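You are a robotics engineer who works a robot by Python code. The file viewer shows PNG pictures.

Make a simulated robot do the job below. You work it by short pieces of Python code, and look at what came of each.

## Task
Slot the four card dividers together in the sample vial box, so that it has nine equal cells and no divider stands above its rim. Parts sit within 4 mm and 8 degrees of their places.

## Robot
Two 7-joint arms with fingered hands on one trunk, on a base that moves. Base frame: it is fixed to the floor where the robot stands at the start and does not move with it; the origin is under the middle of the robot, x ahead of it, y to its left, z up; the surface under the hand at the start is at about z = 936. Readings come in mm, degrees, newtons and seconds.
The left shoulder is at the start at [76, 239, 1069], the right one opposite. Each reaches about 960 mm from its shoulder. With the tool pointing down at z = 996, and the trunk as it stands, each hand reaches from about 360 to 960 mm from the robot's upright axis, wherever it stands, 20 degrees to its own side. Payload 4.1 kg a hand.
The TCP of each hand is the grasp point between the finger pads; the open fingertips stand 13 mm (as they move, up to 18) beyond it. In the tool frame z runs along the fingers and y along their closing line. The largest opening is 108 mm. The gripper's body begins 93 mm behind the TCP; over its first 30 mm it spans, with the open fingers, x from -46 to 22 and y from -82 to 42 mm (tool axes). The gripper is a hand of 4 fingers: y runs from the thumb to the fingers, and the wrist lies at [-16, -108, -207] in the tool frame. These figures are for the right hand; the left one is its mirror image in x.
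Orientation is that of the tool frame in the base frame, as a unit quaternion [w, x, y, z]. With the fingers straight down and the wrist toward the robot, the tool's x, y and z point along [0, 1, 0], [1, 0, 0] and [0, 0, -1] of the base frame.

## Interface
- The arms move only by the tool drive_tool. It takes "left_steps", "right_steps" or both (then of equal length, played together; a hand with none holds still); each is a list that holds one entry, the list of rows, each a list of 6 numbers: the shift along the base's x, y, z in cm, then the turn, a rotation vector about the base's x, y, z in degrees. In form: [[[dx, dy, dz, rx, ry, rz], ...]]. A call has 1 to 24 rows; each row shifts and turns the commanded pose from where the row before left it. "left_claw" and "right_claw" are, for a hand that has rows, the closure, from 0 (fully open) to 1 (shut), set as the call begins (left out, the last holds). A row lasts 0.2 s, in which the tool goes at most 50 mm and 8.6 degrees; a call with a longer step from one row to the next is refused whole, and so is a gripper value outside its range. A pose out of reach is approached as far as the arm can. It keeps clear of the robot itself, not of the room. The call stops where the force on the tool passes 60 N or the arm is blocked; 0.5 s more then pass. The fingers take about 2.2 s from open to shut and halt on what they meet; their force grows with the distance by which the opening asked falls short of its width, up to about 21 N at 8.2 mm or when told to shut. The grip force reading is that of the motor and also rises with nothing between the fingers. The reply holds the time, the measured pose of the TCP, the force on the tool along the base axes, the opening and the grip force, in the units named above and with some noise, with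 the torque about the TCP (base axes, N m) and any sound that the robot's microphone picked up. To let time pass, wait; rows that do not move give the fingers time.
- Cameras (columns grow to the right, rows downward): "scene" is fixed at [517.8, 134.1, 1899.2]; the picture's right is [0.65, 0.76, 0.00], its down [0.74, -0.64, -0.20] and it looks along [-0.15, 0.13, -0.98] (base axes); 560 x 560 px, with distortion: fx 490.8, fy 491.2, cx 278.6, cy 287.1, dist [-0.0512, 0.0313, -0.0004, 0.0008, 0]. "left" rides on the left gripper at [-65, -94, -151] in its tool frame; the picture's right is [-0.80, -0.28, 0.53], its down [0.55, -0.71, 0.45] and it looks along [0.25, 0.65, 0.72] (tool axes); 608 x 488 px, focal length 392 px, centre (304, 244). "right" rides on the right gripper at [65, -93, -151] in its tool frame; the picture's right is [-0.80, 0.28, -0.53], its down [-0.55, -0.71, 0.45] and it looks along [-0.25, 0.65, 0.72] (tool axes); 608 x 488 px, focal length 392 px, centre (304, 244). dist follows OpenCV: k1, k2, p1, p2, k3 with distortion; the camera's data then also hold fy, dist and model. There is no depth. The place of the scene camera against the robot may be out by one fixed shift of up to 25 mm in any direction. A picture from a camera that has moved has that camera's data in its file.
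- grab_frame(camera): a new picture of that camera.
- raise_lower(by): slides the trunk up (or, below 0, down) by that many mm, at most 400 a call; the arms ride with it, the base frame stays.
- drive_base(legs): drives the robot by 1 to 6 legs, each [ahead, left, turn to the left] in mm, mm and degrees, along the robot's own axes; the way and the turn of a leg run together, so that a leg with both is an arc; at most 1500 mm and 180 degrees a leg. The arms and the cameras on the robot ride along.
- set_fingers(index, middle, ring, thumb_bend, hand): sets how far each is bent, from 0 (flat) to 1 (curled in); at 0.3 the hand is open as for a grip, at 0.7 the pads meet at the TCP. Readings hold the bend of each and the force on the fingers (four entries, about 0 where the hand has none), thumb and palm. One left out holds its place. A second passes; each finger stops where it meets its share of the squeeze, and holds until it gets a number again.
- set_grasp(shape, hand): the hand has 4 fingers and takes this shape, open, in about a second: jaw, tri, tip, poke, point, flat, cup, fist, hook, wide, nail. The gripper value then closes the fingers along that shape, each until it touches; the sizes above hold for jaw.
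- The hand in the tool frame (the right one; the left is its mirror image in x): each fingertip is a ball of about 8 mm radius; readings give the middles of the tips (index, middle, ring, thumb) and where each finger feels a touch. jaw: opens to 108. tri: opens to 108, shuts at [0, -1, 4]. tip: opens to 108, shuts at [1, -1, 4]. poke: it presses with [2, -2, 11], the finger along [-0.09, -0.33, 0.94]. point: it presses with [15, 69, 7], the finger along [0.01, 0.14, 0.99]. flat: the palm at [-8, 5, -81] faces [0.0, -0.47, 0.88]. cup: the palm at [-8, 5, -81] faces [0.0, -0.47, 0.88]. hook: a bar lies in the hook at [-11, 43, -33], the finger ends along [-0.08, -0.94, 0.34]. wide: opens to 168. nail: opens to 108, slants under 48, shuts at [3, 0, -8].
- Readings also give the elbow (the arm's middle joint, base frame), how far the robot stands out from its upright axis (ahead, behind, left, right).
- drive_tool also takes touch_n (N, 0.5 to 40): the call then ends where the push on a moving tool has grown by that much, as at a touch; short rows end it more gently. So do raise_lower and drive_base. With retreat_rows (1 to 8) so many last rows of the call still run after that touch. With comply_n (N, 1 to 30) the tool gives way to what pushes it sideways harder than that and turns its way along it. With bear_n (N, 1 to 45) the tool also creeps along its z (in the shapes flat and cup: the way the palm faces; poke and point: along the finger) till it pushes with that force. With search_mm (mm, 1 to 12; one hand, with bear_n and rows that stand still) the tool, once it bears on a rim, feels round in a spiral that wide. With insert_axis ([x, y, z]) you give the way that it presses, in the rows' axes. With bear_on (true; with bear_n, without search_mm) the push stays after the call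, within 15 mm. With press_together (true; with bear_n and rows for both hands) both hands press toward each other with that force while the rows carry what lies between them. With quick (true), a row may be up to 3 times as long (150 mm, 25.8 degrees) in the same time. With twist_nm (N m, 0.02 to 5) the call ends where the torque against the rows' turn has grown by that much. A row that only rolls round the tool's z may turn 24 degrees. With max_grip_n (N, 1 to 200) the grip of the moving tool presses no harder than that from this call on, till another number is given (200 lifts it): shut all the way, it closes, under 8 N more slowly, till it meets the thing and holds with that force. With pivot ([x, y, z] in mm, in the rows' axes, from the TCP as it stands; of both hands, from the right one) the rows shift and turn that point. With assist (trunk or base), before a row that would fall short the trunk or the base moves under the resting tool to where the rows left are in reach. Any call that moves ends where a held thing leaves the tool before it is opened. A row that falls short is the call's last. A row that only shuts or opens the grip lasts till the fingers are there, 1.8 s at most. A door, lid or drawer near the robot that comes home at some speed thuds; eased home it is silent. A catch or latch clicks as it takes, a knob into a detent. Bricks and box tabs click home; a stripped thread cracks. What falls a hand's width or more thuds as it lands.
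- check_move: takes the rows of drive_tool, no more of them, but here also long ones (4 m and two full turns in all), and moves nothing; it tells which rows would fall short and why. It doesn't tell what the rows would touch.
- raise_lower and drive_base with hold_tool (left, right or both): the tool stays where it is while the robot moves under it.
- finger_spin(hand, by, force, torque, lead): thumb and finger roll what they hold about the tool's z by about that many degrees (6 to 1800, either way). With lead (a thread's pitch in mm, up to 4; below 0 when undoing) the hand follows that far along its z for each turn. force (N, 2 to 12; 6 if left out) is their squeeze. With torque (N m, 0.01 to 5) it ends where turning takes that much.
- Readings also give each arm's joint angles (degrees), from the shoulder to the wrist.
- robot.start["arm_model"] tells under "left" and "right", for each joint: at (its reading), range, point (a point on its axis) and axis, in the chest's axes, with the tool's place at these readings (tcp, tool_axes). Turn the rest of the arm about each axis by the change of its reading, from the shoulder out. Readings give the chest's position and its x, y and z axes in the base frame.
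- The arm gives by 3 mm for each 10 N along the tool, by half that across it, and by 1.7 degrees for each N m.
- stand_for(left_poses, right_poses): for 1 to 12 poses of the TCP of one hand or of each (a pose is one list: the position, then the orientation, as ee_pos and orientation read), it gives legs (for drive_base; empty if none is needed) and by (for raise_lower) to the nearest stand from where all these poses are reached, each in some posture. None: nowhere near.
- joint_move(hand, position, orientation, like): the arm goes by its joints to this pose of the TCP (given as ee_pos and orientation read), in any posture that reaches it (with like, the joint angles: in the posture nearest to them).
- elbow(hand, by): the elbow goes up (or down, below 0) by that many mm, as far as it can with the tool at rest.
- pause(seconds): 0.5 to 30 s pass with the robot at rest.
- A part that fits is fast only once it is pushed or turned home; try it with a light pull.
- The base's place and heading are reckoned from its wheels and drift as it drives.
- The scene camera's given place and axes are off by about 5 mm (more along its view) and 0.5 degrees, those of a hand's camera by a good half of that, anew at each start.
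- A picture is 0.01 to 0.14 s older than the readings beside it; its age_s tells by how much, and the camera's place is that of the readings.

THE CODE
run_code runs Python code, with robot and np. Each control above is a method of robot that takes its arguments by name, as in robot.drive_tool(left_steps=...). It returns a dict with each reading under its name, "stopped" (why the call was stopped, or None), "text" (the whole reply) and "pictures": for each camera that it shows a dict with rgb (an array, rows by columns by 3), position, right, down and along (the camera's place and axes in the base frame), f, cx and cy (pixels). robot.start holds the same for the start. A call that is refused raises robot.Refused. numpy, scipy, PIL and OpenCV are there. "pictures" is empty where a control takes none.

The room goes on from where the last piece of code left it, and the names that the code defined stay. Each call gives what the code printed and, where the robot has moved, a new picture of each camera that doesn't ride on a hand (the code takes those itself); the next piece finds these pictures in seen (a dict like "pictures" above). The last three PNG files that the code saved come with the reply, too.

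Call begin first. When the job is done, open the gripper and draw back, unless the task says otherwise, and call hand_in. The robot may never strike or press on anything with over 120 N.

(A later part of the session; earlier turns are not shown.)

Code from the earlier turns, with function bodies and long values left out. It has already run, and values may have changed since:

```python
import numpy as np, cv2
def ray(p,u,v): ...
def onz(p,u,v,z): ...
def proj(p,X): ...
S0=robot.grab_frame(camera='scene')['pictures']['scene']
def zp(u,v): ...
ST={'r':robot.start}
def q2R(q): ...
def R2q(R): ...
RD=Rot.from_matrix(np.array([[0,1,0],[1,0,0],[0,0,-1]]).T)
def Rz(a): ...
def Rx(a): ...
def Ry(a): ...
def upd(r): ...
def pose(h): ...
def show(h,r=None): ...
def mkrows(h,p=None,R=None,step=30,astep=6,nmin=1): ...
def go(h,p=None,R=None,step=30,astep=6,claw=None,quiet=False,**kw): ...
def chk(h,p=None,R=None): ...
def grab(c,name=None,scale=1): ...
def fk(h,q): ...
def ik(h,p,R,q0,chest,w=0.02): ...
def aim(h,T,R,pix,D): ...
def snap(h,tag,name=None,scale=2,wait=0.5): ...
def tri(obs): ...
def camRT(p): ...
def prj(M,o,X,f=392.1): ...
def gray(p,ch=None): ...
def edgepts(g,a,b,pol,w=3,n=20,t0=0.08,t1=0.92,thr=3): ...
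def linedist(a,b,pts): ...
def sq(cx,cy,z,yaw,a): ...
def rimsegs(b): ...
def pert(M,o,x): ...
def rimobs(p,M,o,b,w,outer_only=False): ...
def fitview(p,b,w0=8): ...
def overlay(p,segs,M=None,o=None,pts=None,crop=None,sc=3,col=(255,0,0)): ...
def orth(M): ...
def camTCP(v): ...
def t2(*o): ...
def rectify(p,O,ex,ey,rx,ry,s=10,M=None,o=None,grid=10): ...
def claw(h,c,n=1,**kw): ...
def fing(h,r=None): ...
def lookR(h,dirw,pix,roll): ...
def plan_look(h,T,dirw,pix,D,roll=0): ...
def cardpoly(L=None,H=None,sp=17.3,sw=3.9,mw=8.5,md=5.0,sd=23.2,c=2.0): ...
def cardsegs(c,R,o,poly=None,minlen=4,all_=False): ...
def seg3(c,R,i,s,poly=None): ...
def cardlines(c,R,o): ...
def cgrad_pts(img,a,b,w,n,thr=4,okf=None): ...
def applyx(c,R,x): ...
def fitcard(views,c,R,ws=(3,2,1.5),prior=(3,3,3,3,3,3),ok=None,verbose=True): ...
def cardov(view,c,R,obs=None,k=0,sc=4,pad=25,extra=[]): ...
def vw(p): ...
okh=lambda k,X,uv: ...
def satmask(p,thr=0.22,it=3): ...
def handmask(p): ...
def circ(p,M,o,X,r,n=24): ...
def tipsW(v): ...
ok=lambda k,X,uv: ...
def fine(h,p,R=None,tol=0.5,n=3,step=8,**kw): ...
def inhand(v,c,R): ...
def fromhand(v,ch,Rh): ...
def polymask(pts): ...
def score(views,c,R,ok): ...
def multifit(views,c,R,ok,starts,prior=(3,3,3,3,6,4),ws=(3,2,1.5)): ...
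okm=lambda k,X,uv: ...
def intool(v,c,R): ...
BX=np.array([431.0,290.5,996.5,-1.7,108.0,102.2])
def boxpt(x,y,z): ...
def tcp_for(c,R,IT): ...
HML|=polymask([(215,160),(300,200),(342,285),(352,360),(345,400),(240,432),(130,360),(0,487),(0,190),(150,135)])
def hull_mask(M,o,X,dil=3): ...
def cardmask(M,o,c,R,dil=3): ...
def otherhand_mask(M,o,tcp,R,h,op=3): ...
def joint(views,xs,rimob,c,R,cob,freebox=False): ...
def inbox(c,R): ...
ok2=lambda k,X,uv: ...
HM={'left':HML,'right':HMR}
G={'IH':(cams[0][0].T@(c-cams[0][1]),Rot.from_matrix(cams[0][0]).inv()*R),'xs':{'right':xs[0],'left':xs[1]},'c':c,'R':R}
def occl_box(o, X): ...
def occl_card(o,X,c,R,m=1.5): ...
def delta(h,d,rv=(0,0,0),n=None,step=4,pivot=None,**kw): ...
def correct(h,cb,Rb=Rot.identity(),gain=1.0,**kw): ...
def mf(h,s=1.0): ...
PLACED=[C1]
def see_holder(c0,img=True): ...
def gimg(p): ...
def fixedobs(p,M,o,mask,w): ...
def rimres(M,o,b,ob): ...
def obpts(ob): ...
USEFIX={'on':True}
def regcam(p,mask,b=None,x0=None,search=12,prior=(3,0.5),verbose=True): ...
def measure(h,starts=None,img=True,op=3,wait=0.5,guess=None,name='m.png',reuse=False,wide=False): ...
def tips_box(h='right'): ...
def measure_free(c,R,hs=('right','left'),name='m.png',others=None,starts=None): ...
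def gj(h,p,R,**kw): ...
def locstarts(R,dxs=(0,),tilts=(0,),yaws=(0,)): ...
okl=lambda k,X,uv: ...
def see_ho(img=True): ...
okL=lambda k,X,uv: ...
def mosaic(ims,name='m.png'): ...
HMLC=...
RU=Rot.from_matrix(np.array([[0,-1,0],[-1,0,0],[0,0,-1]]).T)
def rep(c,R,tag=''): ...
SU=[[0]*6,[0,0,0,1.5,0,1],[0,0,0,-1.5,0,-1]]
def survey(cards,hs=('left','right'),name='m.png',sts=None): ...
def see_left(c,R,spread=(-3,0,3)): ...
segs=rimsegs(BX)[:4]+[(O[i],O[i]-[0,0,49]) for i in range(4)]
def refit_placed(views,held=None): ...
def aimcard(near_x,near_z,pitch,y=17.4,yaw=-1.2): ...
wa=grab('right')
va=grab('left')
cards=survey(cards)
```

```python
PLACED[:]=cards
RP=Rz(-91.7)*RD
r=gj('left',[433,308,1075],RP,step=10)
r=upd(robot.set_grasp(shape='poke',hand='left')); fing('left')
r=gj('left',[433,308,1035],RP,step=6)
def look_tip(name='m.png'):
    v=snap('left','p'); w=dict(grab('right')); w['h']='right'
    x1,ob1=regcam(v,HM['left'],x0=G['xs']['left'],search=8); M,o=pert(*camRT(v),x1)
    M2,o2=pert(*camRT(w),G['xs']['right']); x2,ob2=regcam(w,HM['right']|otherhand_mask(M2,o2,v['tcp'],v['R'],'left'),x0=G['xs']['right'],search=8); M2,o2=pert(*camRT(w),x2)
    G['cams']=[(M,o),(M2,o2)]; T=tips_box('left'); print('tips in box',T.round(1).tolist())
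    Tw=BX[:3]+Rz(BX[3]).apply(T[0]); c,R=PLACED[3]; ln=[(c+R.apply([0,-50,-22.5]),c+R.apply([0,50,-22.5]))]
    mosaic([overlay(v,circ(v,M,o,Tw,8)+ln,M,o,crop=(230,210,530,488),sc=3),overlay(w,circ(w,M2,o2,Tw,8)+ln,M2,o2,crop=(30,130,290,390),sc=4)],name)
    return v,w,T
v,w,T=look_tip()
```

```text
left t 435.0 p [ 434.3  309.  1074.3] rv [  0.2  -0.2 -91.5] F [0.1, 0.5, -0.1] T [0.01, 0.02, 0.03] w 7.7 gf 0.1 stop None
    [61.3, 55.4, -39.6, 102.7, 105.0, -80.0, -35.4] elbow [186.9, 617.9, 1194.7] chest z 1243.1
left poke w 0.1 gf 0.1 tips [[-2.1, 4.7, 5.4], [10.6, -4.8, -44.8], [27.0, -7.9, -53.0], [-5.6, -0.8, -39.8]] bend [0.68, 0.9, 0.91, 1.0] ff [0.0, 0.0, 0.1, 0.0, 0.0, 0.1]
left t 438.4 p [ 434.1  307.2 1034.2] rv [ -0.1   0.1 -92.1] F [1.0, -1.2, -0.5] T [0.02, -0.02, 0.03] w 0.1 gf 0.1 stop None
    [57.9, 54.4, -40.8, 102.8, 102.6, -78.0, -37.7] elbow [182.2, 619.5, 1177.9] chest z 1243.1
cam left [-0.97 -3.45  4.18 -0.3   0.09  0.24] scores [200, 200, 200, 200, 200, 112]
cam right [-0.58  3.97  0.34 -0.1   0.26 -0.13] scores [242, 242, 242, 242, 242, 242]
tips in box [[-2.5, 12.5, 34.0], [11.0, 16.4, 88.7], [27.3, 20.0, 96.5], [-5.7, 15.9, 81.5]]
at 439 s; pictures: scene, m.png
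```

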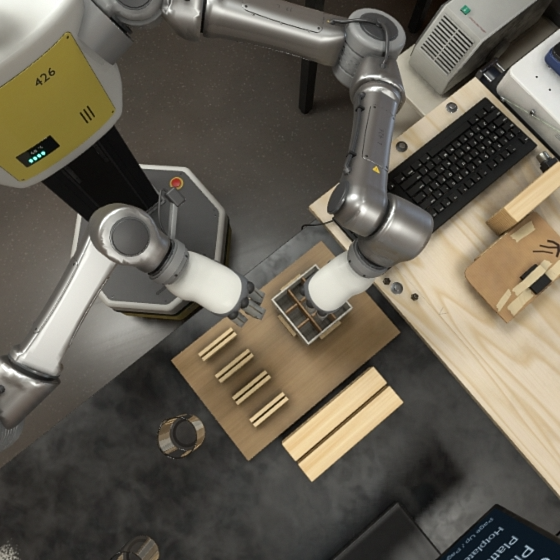

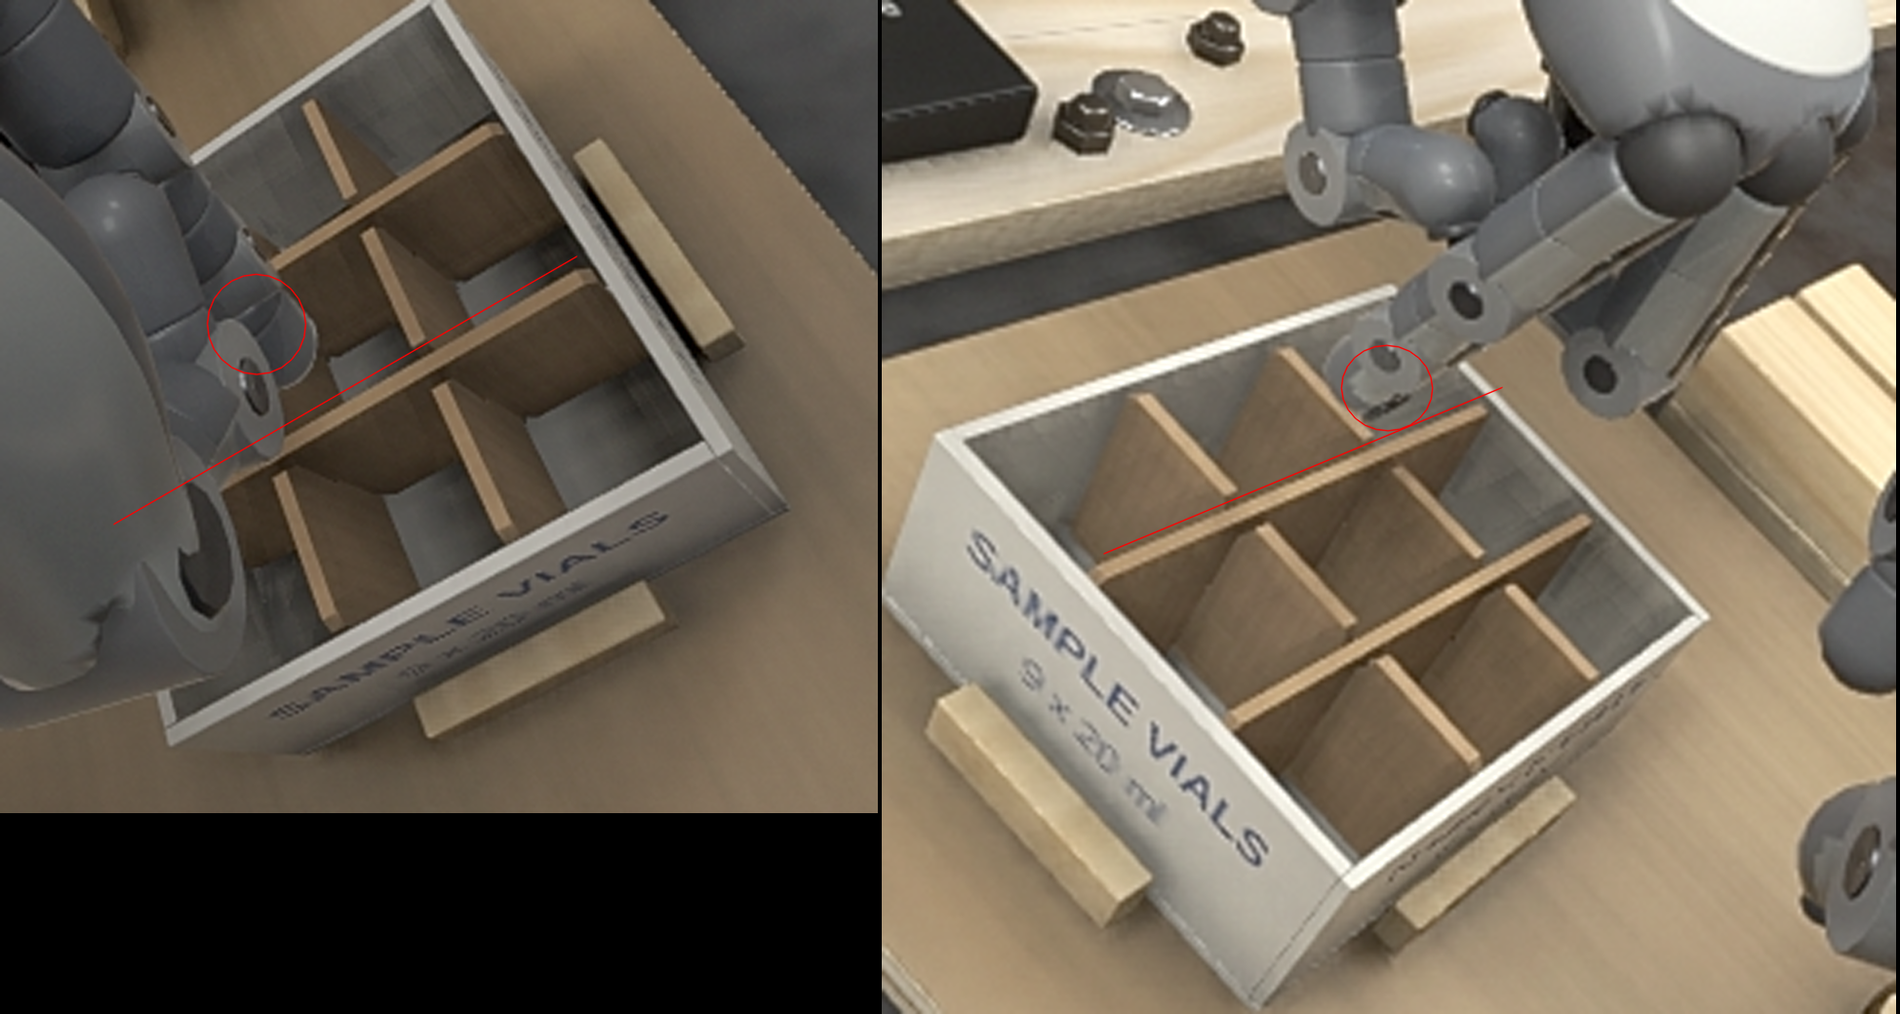

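```python
r=delta('left',[25,5,45],step=10)
cards=list(PLACED); cards[3]=(boxpt(0.26,16.67,-23.0),cards[3][1])
HM['left']=HMLC|polymask([(230,260),(300,300),(340,340),(330,380),(310,440),(230,455),(130,400)])
cards=survey(cards); PLACED[:]=cards
```

```text
left t 440.6 p [ 457.7  311.  1079.8] rv [ -0.2   0.  -92.1] F [-0.3, -0.3, -0.7] T [0.01, 0.01, 0.0] w 0.1 gf 0.0 stop None
cam left [ 0.16 -4.58  4.82 -0.31  0.06  0.15] scores [152, 152, 152, 152, 152, 152]
cam right [-0.52  3.64  0.2  -0.16  0.24 -0.16] scores [180, 180, 180, 180, 180, 180]
  score 129.2 [413.76 290.94 973.03] [ 0.13  0.18 -2.49]
  score 129.2 [413.75 290.96 973.04] [ 0.12  0.18 -2.5 ]
  score 129.1 [413.75 290.97 973.03] [ 0.12  0.19 -2.49]
card 0 in box: c [-17.25  -0.07 -23.47] rot [ 0.13  0.18 -0.79] 
   corners [[-18.0, -50.0, -46.1], [-16.6, 50.0, -45.9], [-17.9, -50.1, -1.1], [-16.5, 49.9, -0.9]]
  score 110.6 [448.47 289.06 973.09] [ 0.07  0.13 -1.82]
  score 109.6 [448.46 289.12 973.09] [ 0.06  0.14 -1.83]
  score 109.6 [448.46 289.07 973.09] [ 0.06  0.15 -1.83]
card 1 in box: c [ 17.5   -0.92 -23.41] rot [ 0.07  0.13 -0.12] 
   corners [[17.3, -50.9, -46.0], [17.6, 49.1, -45.8], [17.5, -50.9, -1.0], [17.7, 49.1, -0.8]]
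  score 128.9 [430.75 272.49 973.02] [-124.41  129.92    0.23]
  score 128.9 [430.74 272.48 973.02] [-124.42  129.92    0.23]
  score 128.9 [430.74 272.49 973.02] [-124.42  129.93    0.24]
card 2 in box: c [  0.28 -18.01 -23.48] rot [ 0.19  0.02 -0.78] 
   corners [[50.3, -18.8, -1.0], [-49.7, -17.4, -1.0], [50.3, -18.6, -46.0], [-49.7, -17.3, -46.0]]
   slot mouths [[-17.1, -17.7, -46.0], [17.7, -18.2, -46.0]]
  score 145.1 [431.58 307.22 973.04] [ 123.88 -129.8     0.7 ]
  score 145.1 [431.58 307.22 973.04] [ 123.88 -129.81    0.7 ]
  score 145.1 [431.58 307.22 973.04] [ 123.88 -129.81    0.69]
card 3 in box: c [  0.09  16.73 -23.46] rot [-0.72  0.08 -0.98] 
   corners [[50.1, 16.2, -1.0], [-49.9, 17.9, -0.9], [50.0, 15.6, -46.0], [-49.9, 17.3, -45.9]]
   slot mouths [[-17.3, 16.7, -45.9], [17.5, 16.2, -46.0]]
at 441 s; pictures: scene, m.png
```

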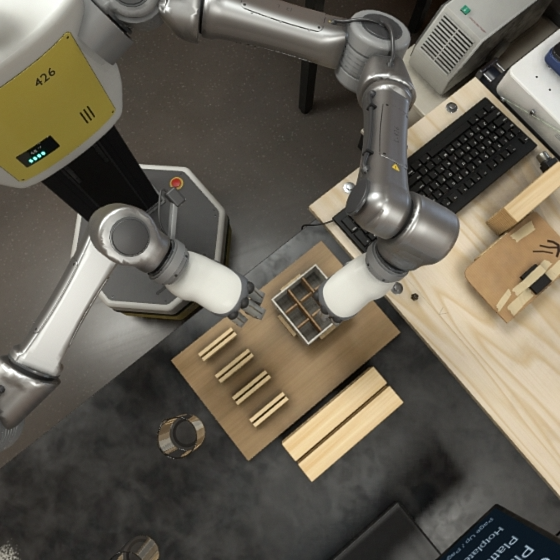

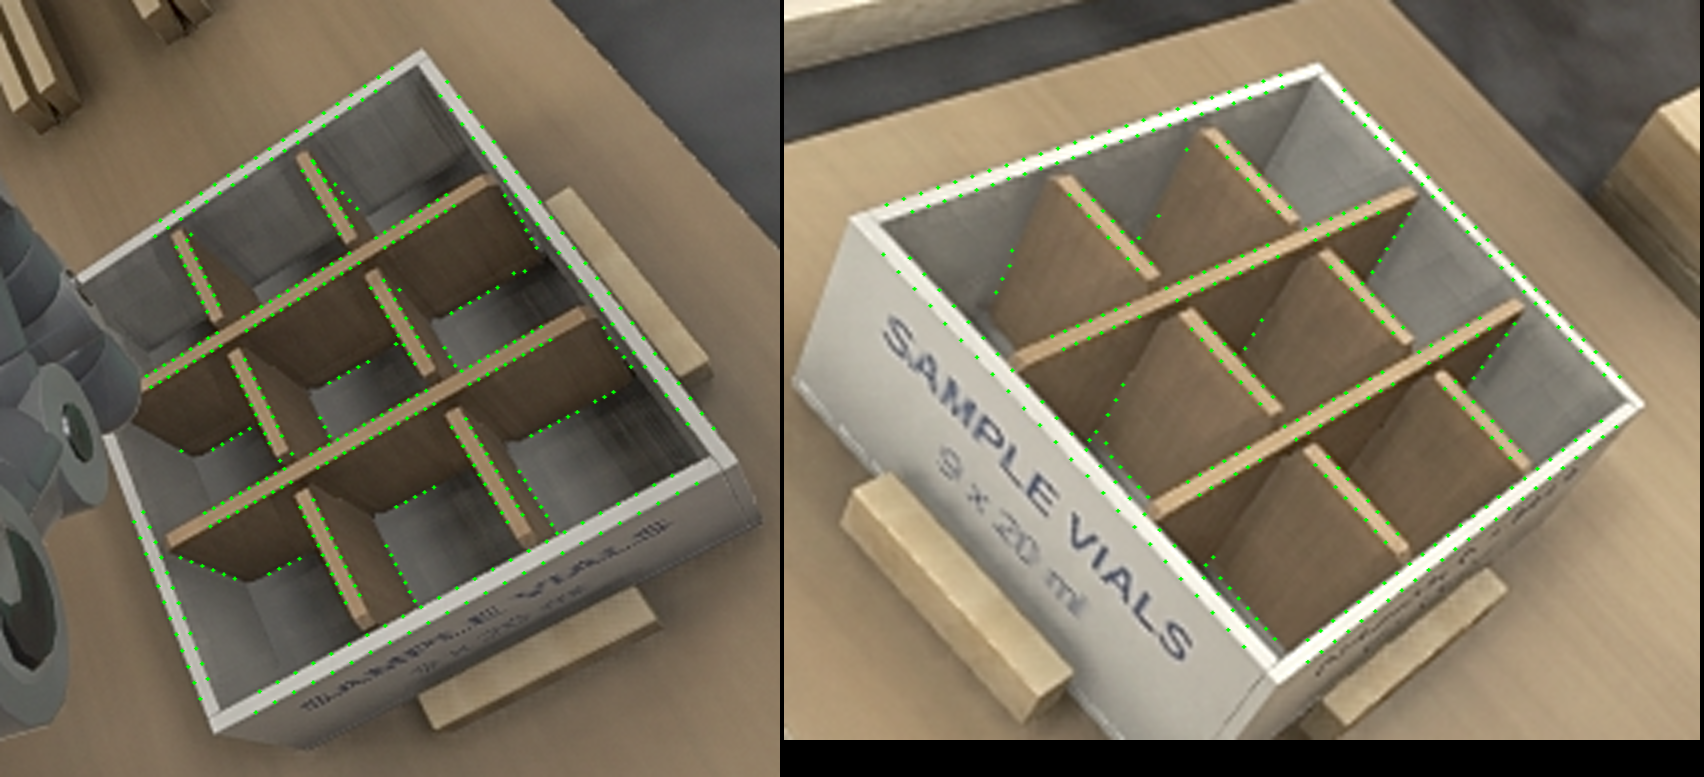

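```python
r=gj('right',[380,20,1200],RD,step=20)
r=gj('left',[450,360,1170],Rz(-60)*RD,step=20)
r=gj('left',[410,370,1170],RD,step=20)
r=upd(robot.set_grasp(shape='jaw',hand='left')); r=upd(robot.set_grasp(shape='jaw',hand='right'))
r=claw('left',0.0,2,max_grip_n=200); r=claw('right',0.0,2,max_grip_n=200)
r=upd(robot.pause(seconds=5)); fing('left'); fing('right')
HM['left']=HML
cards=survey(PLACED,hs=('left',),name='m.png')
r=gj('left',[360,420,1230],RD,step=20); r=gj('right',[360,-60,1230],RD,step=20)
S=grab('scene')
mosaic([cv2.resize(q['rgb'][200:520,130:450],None,fx=2.9,fy=2.9,interpolation=cv2.INTER_CUBIC) for q in (S0,S)],'m2.png')
```

```text
right t 443.5 p [ 379.2   18.6 1199.2] rv [ 0.2 -0.2  0.2] F [-0.1, 0.0, 0.3] T [0.0, -0.03, 0.0] w 12.5 gf 0.1 stop None
    [82.1, 56.9, -53.4, 133.3, 68.4, -100.7, 88.4] elbow [213.6, -321.5, 1305.0] chest z 1241.7
left t 445.2 p [ 448.4  360.8 1173.7] rv [ -0.3   0.1 -60. ] F [0.1, 0.4, -0.4] T [0.02, -0.02, -0.01] w 0.1 gf 0.0 stop None
    [65.3, 66.3, -36.9, 108.5, 98.3, -75.9, -4.2] elbow [154.0, 658.6, 1254.9] chest z 1245.6
left t 447.5 p [ 412.6  369.9 1170.4] rv [ 0.2 -0.1  0.3] F [-0.3, 0.3, 0.0] T [-0.01, 0.0, 0.01] w 0.1 gf 0.1 stop None
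    [66.6, 69.3, -45.1, 130.6, 64.4, -91.8, 71.8] elbow [139.6, 666.9, 1266.3] chest z 1245.7
left jaw w 105.3 gf 0.0 tips [[-9.0, 58.7, 4.4], [9.2, 61.5, 3.8], [27.2, 62.6, 0.7], [7.4, -60.6, 2.4]] bend [0.31, 0.3, 0.3, 0.31] ff [0.0, 0.1, 0.0, 0.0, 0.0, 0.0]
right jaw w 104.7 gf 0.0 tips [[8.7, 60.7, 4.3], [-8.9, 61.6, 3.7], [-28.7, 62.2, 1.1], [-6.4, -60.7, 2.1]] bend [0.3, 0.3, 0.3, 0.32] ff [0.0, 0.0, 0.0, 0.0, 0.1, 0.0]
cam left [-1.36  0.69  2.32 -0.21  0.03  0.27] scores [163, 163, 163, 163, 163, 27]
  score 82.0 [413.79 290.92 972.86] [ 0.09  0.18 -2.5 ]
  score 82.0 [413.77 290.91 972.93] [ 0.11  0.17 -2.49]
  score 82.0 [413.76 290.92 972.97] [ 0.09  0.17 -2.49]
card 0 in box: c [-17.22  -0.09 -23.64] rot [ 0.08  0.18 -0.8 ] 
   corners [[-18.0, -50.1, -46.2], [-16.6, 49.9, -46.1], [-17.8, -50.1, -1.2], [-16.5, 49.9, -1.1]]
  score 73.9 [448.44 289.03 973.1 ] [ 0.36  0.24 -1.68]
  score 73.9 [448.48 289.03 973.  ] [ 0.34  0.24 -1.69]
  score 73.9 [448.41 289.03 973.18] [ 0.41  0.23 -1.67]
card 1 in box: c [ 17.48  -0.95 -23.4 ] rot [0.36 0.24 0.02] 
   corners [[17.4, -50.8, -46.2], [17.4, 49.2, -45.6], [17.6, -51.1, -1.2], [17.6, 48.9, -0.6]]
  score 66.4 [425.09 272.82 973.23] [-124.47  129.92    0.2 ]
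  score 65.7 [430.63 272.51 973.14] [ 124.41 -129.96   -0.15]
  score 65.2 [430.44 272.51 973.05] [ 124.4  -129.97   -0.18]
card 2 in box: c [ -5.39 -17.85 -23.27] rot [ 0.15  0.03 -0.76] 
   corners [[44.6, -18.6, -0.8], [-55.4, -17.3, -0.7], [44.6, -18.5, -45.8], [-55.4, -17.1, -45.7]]
   slot mouths [[-22.8, -17.6, -45.8], [12.0, -18.0, -45.8]]
  score 69.6 [431.62 307.92 973.09] [-123.98  129.76    1.17]
  score 69.6 [431.62 307.92 973.09] [-123.97  129.75    1.15]
  score 69.6 [431.62 307.92 973.09] [-123.97  129.74    1.13]
card 3 in box: c [  0.1   17.43 -23.41] rot [ 0.9   0.17 -0.91] 
   corners [[50.2, 16.3, -1.1], [-49.8, 17.9, -0.8], [50.0, 17.0, -46.1], [-50.0, 18.6, -45.8]]
   slot mouths [[-17.4, 18.1, -45.9], [17.4, 17.5, -46.0]]
left t 457.4 p [ 356.6  423.5 1228.2] rv [-0.1  0.1 -0.2] F [0.1, -0.2, -0.4] T [-0.01, 0.0, -0.01] w 105.3 gf 0.1 stop None
    [66.1, 82.6, -35.0, 135.4, 78.8, -90.3, 67.6] elbow [72.1, 709.3, 1311.7] chest z 1245.3
right t 458.9 p [ 360.2  -61.6 1228.9] rv [-0.2  0.   0.2] F [0.3, -0.4, 0.5] T [0.0, 0.03, 0.03] w 104.7 gf 0.0 stop None
    [79.2, 70.0, -45.3, 136.1, 76.6, -97.8, 80.3] elbow [155.1, -387.4, 1319.5] chest z 1238.4
at 459 s; pictures: scene, m.png, m2.png
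```

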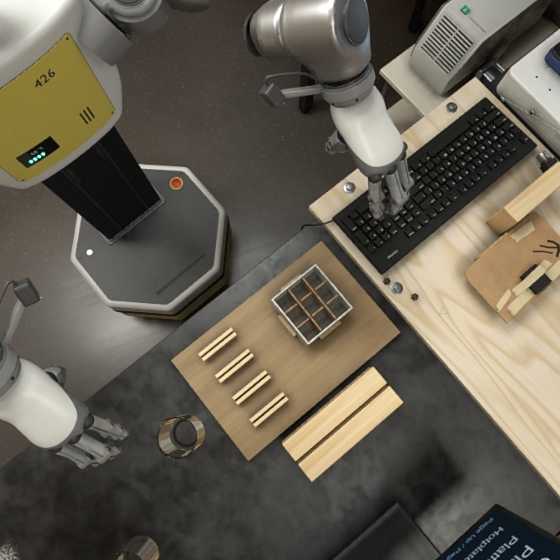

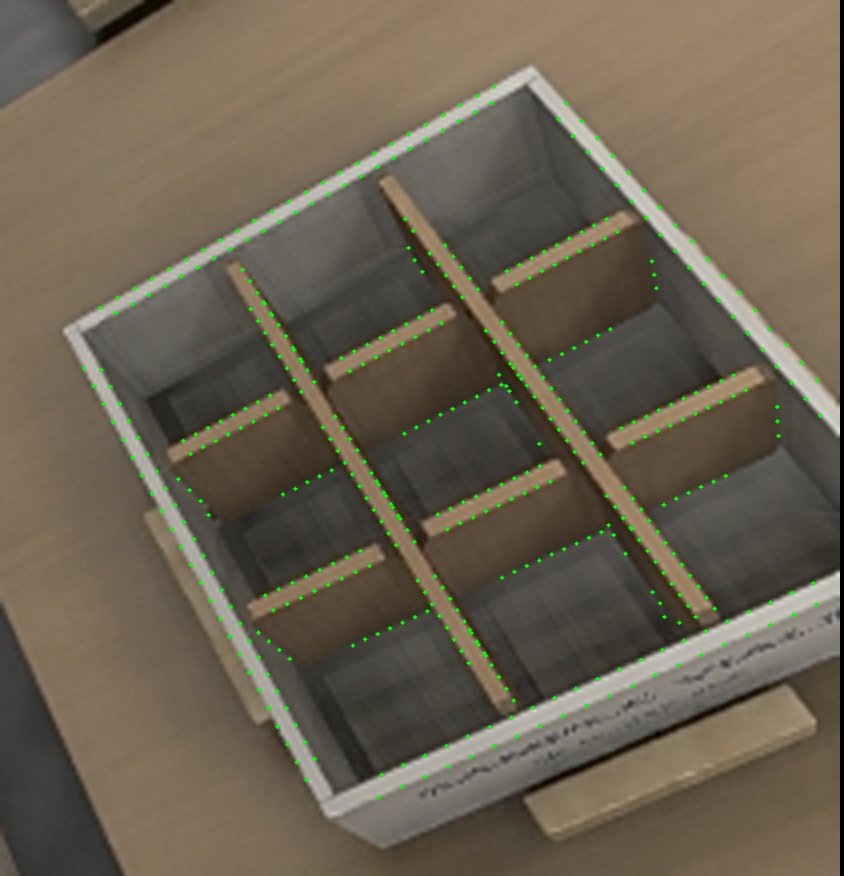

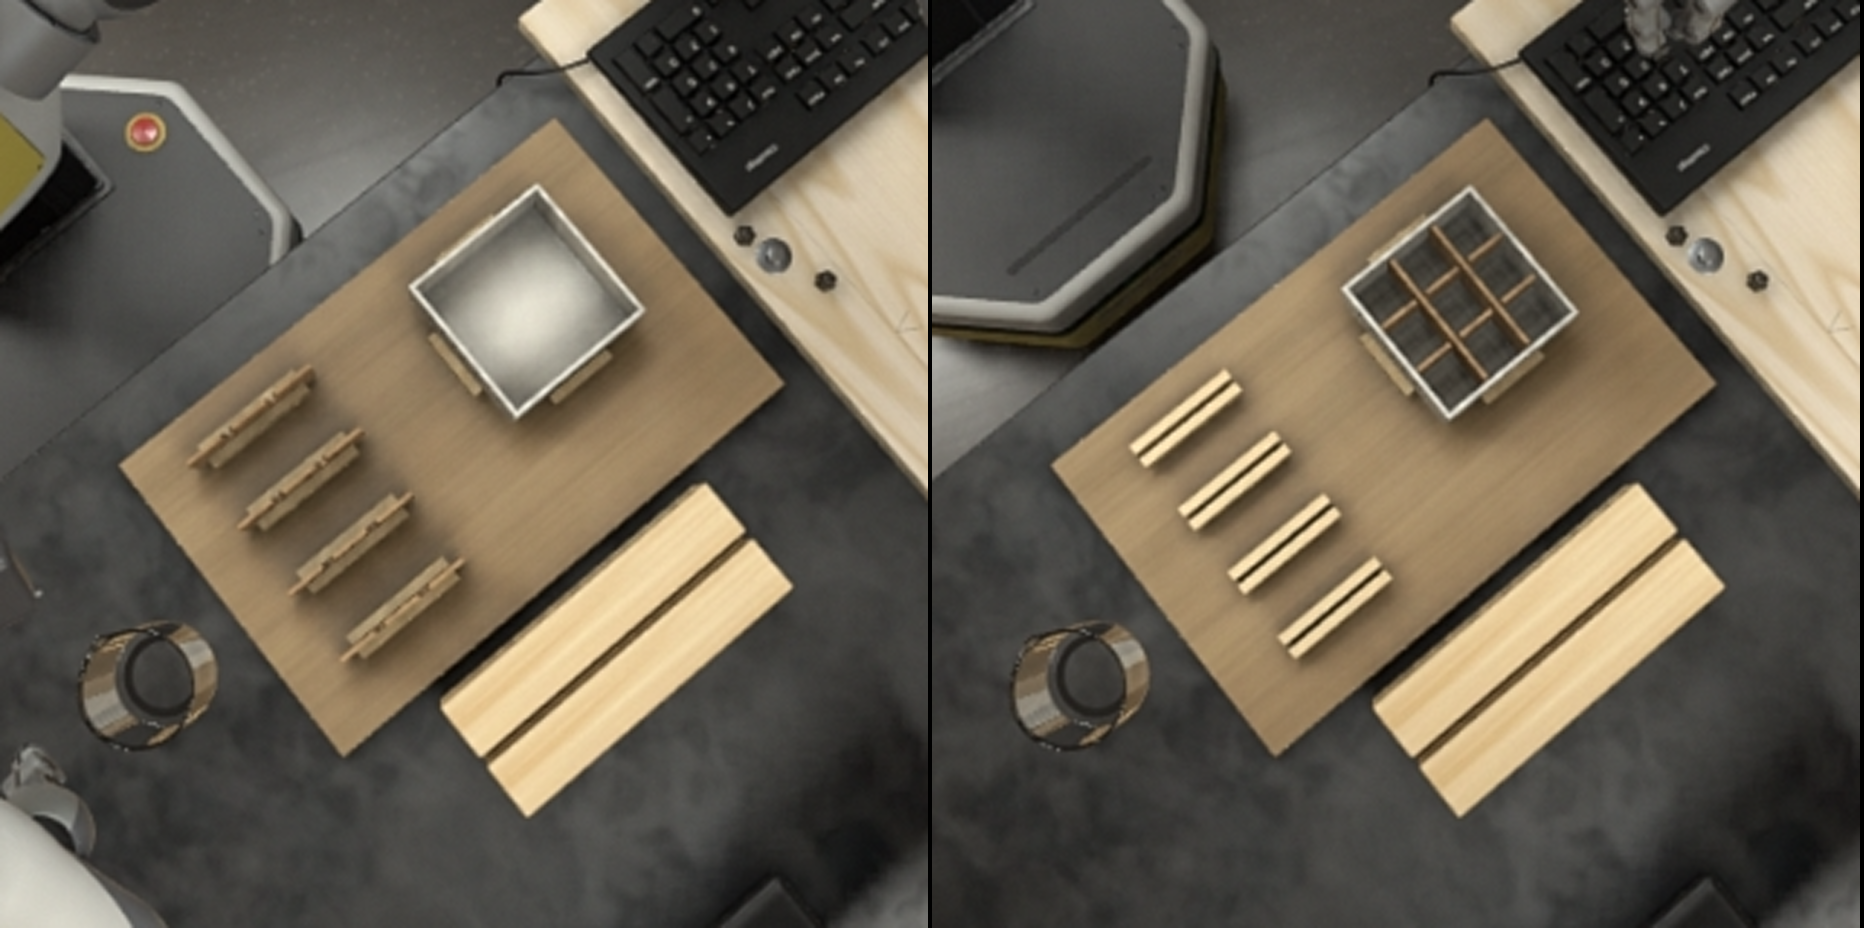

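Request:
hand_in()

```text
Handed in.
```

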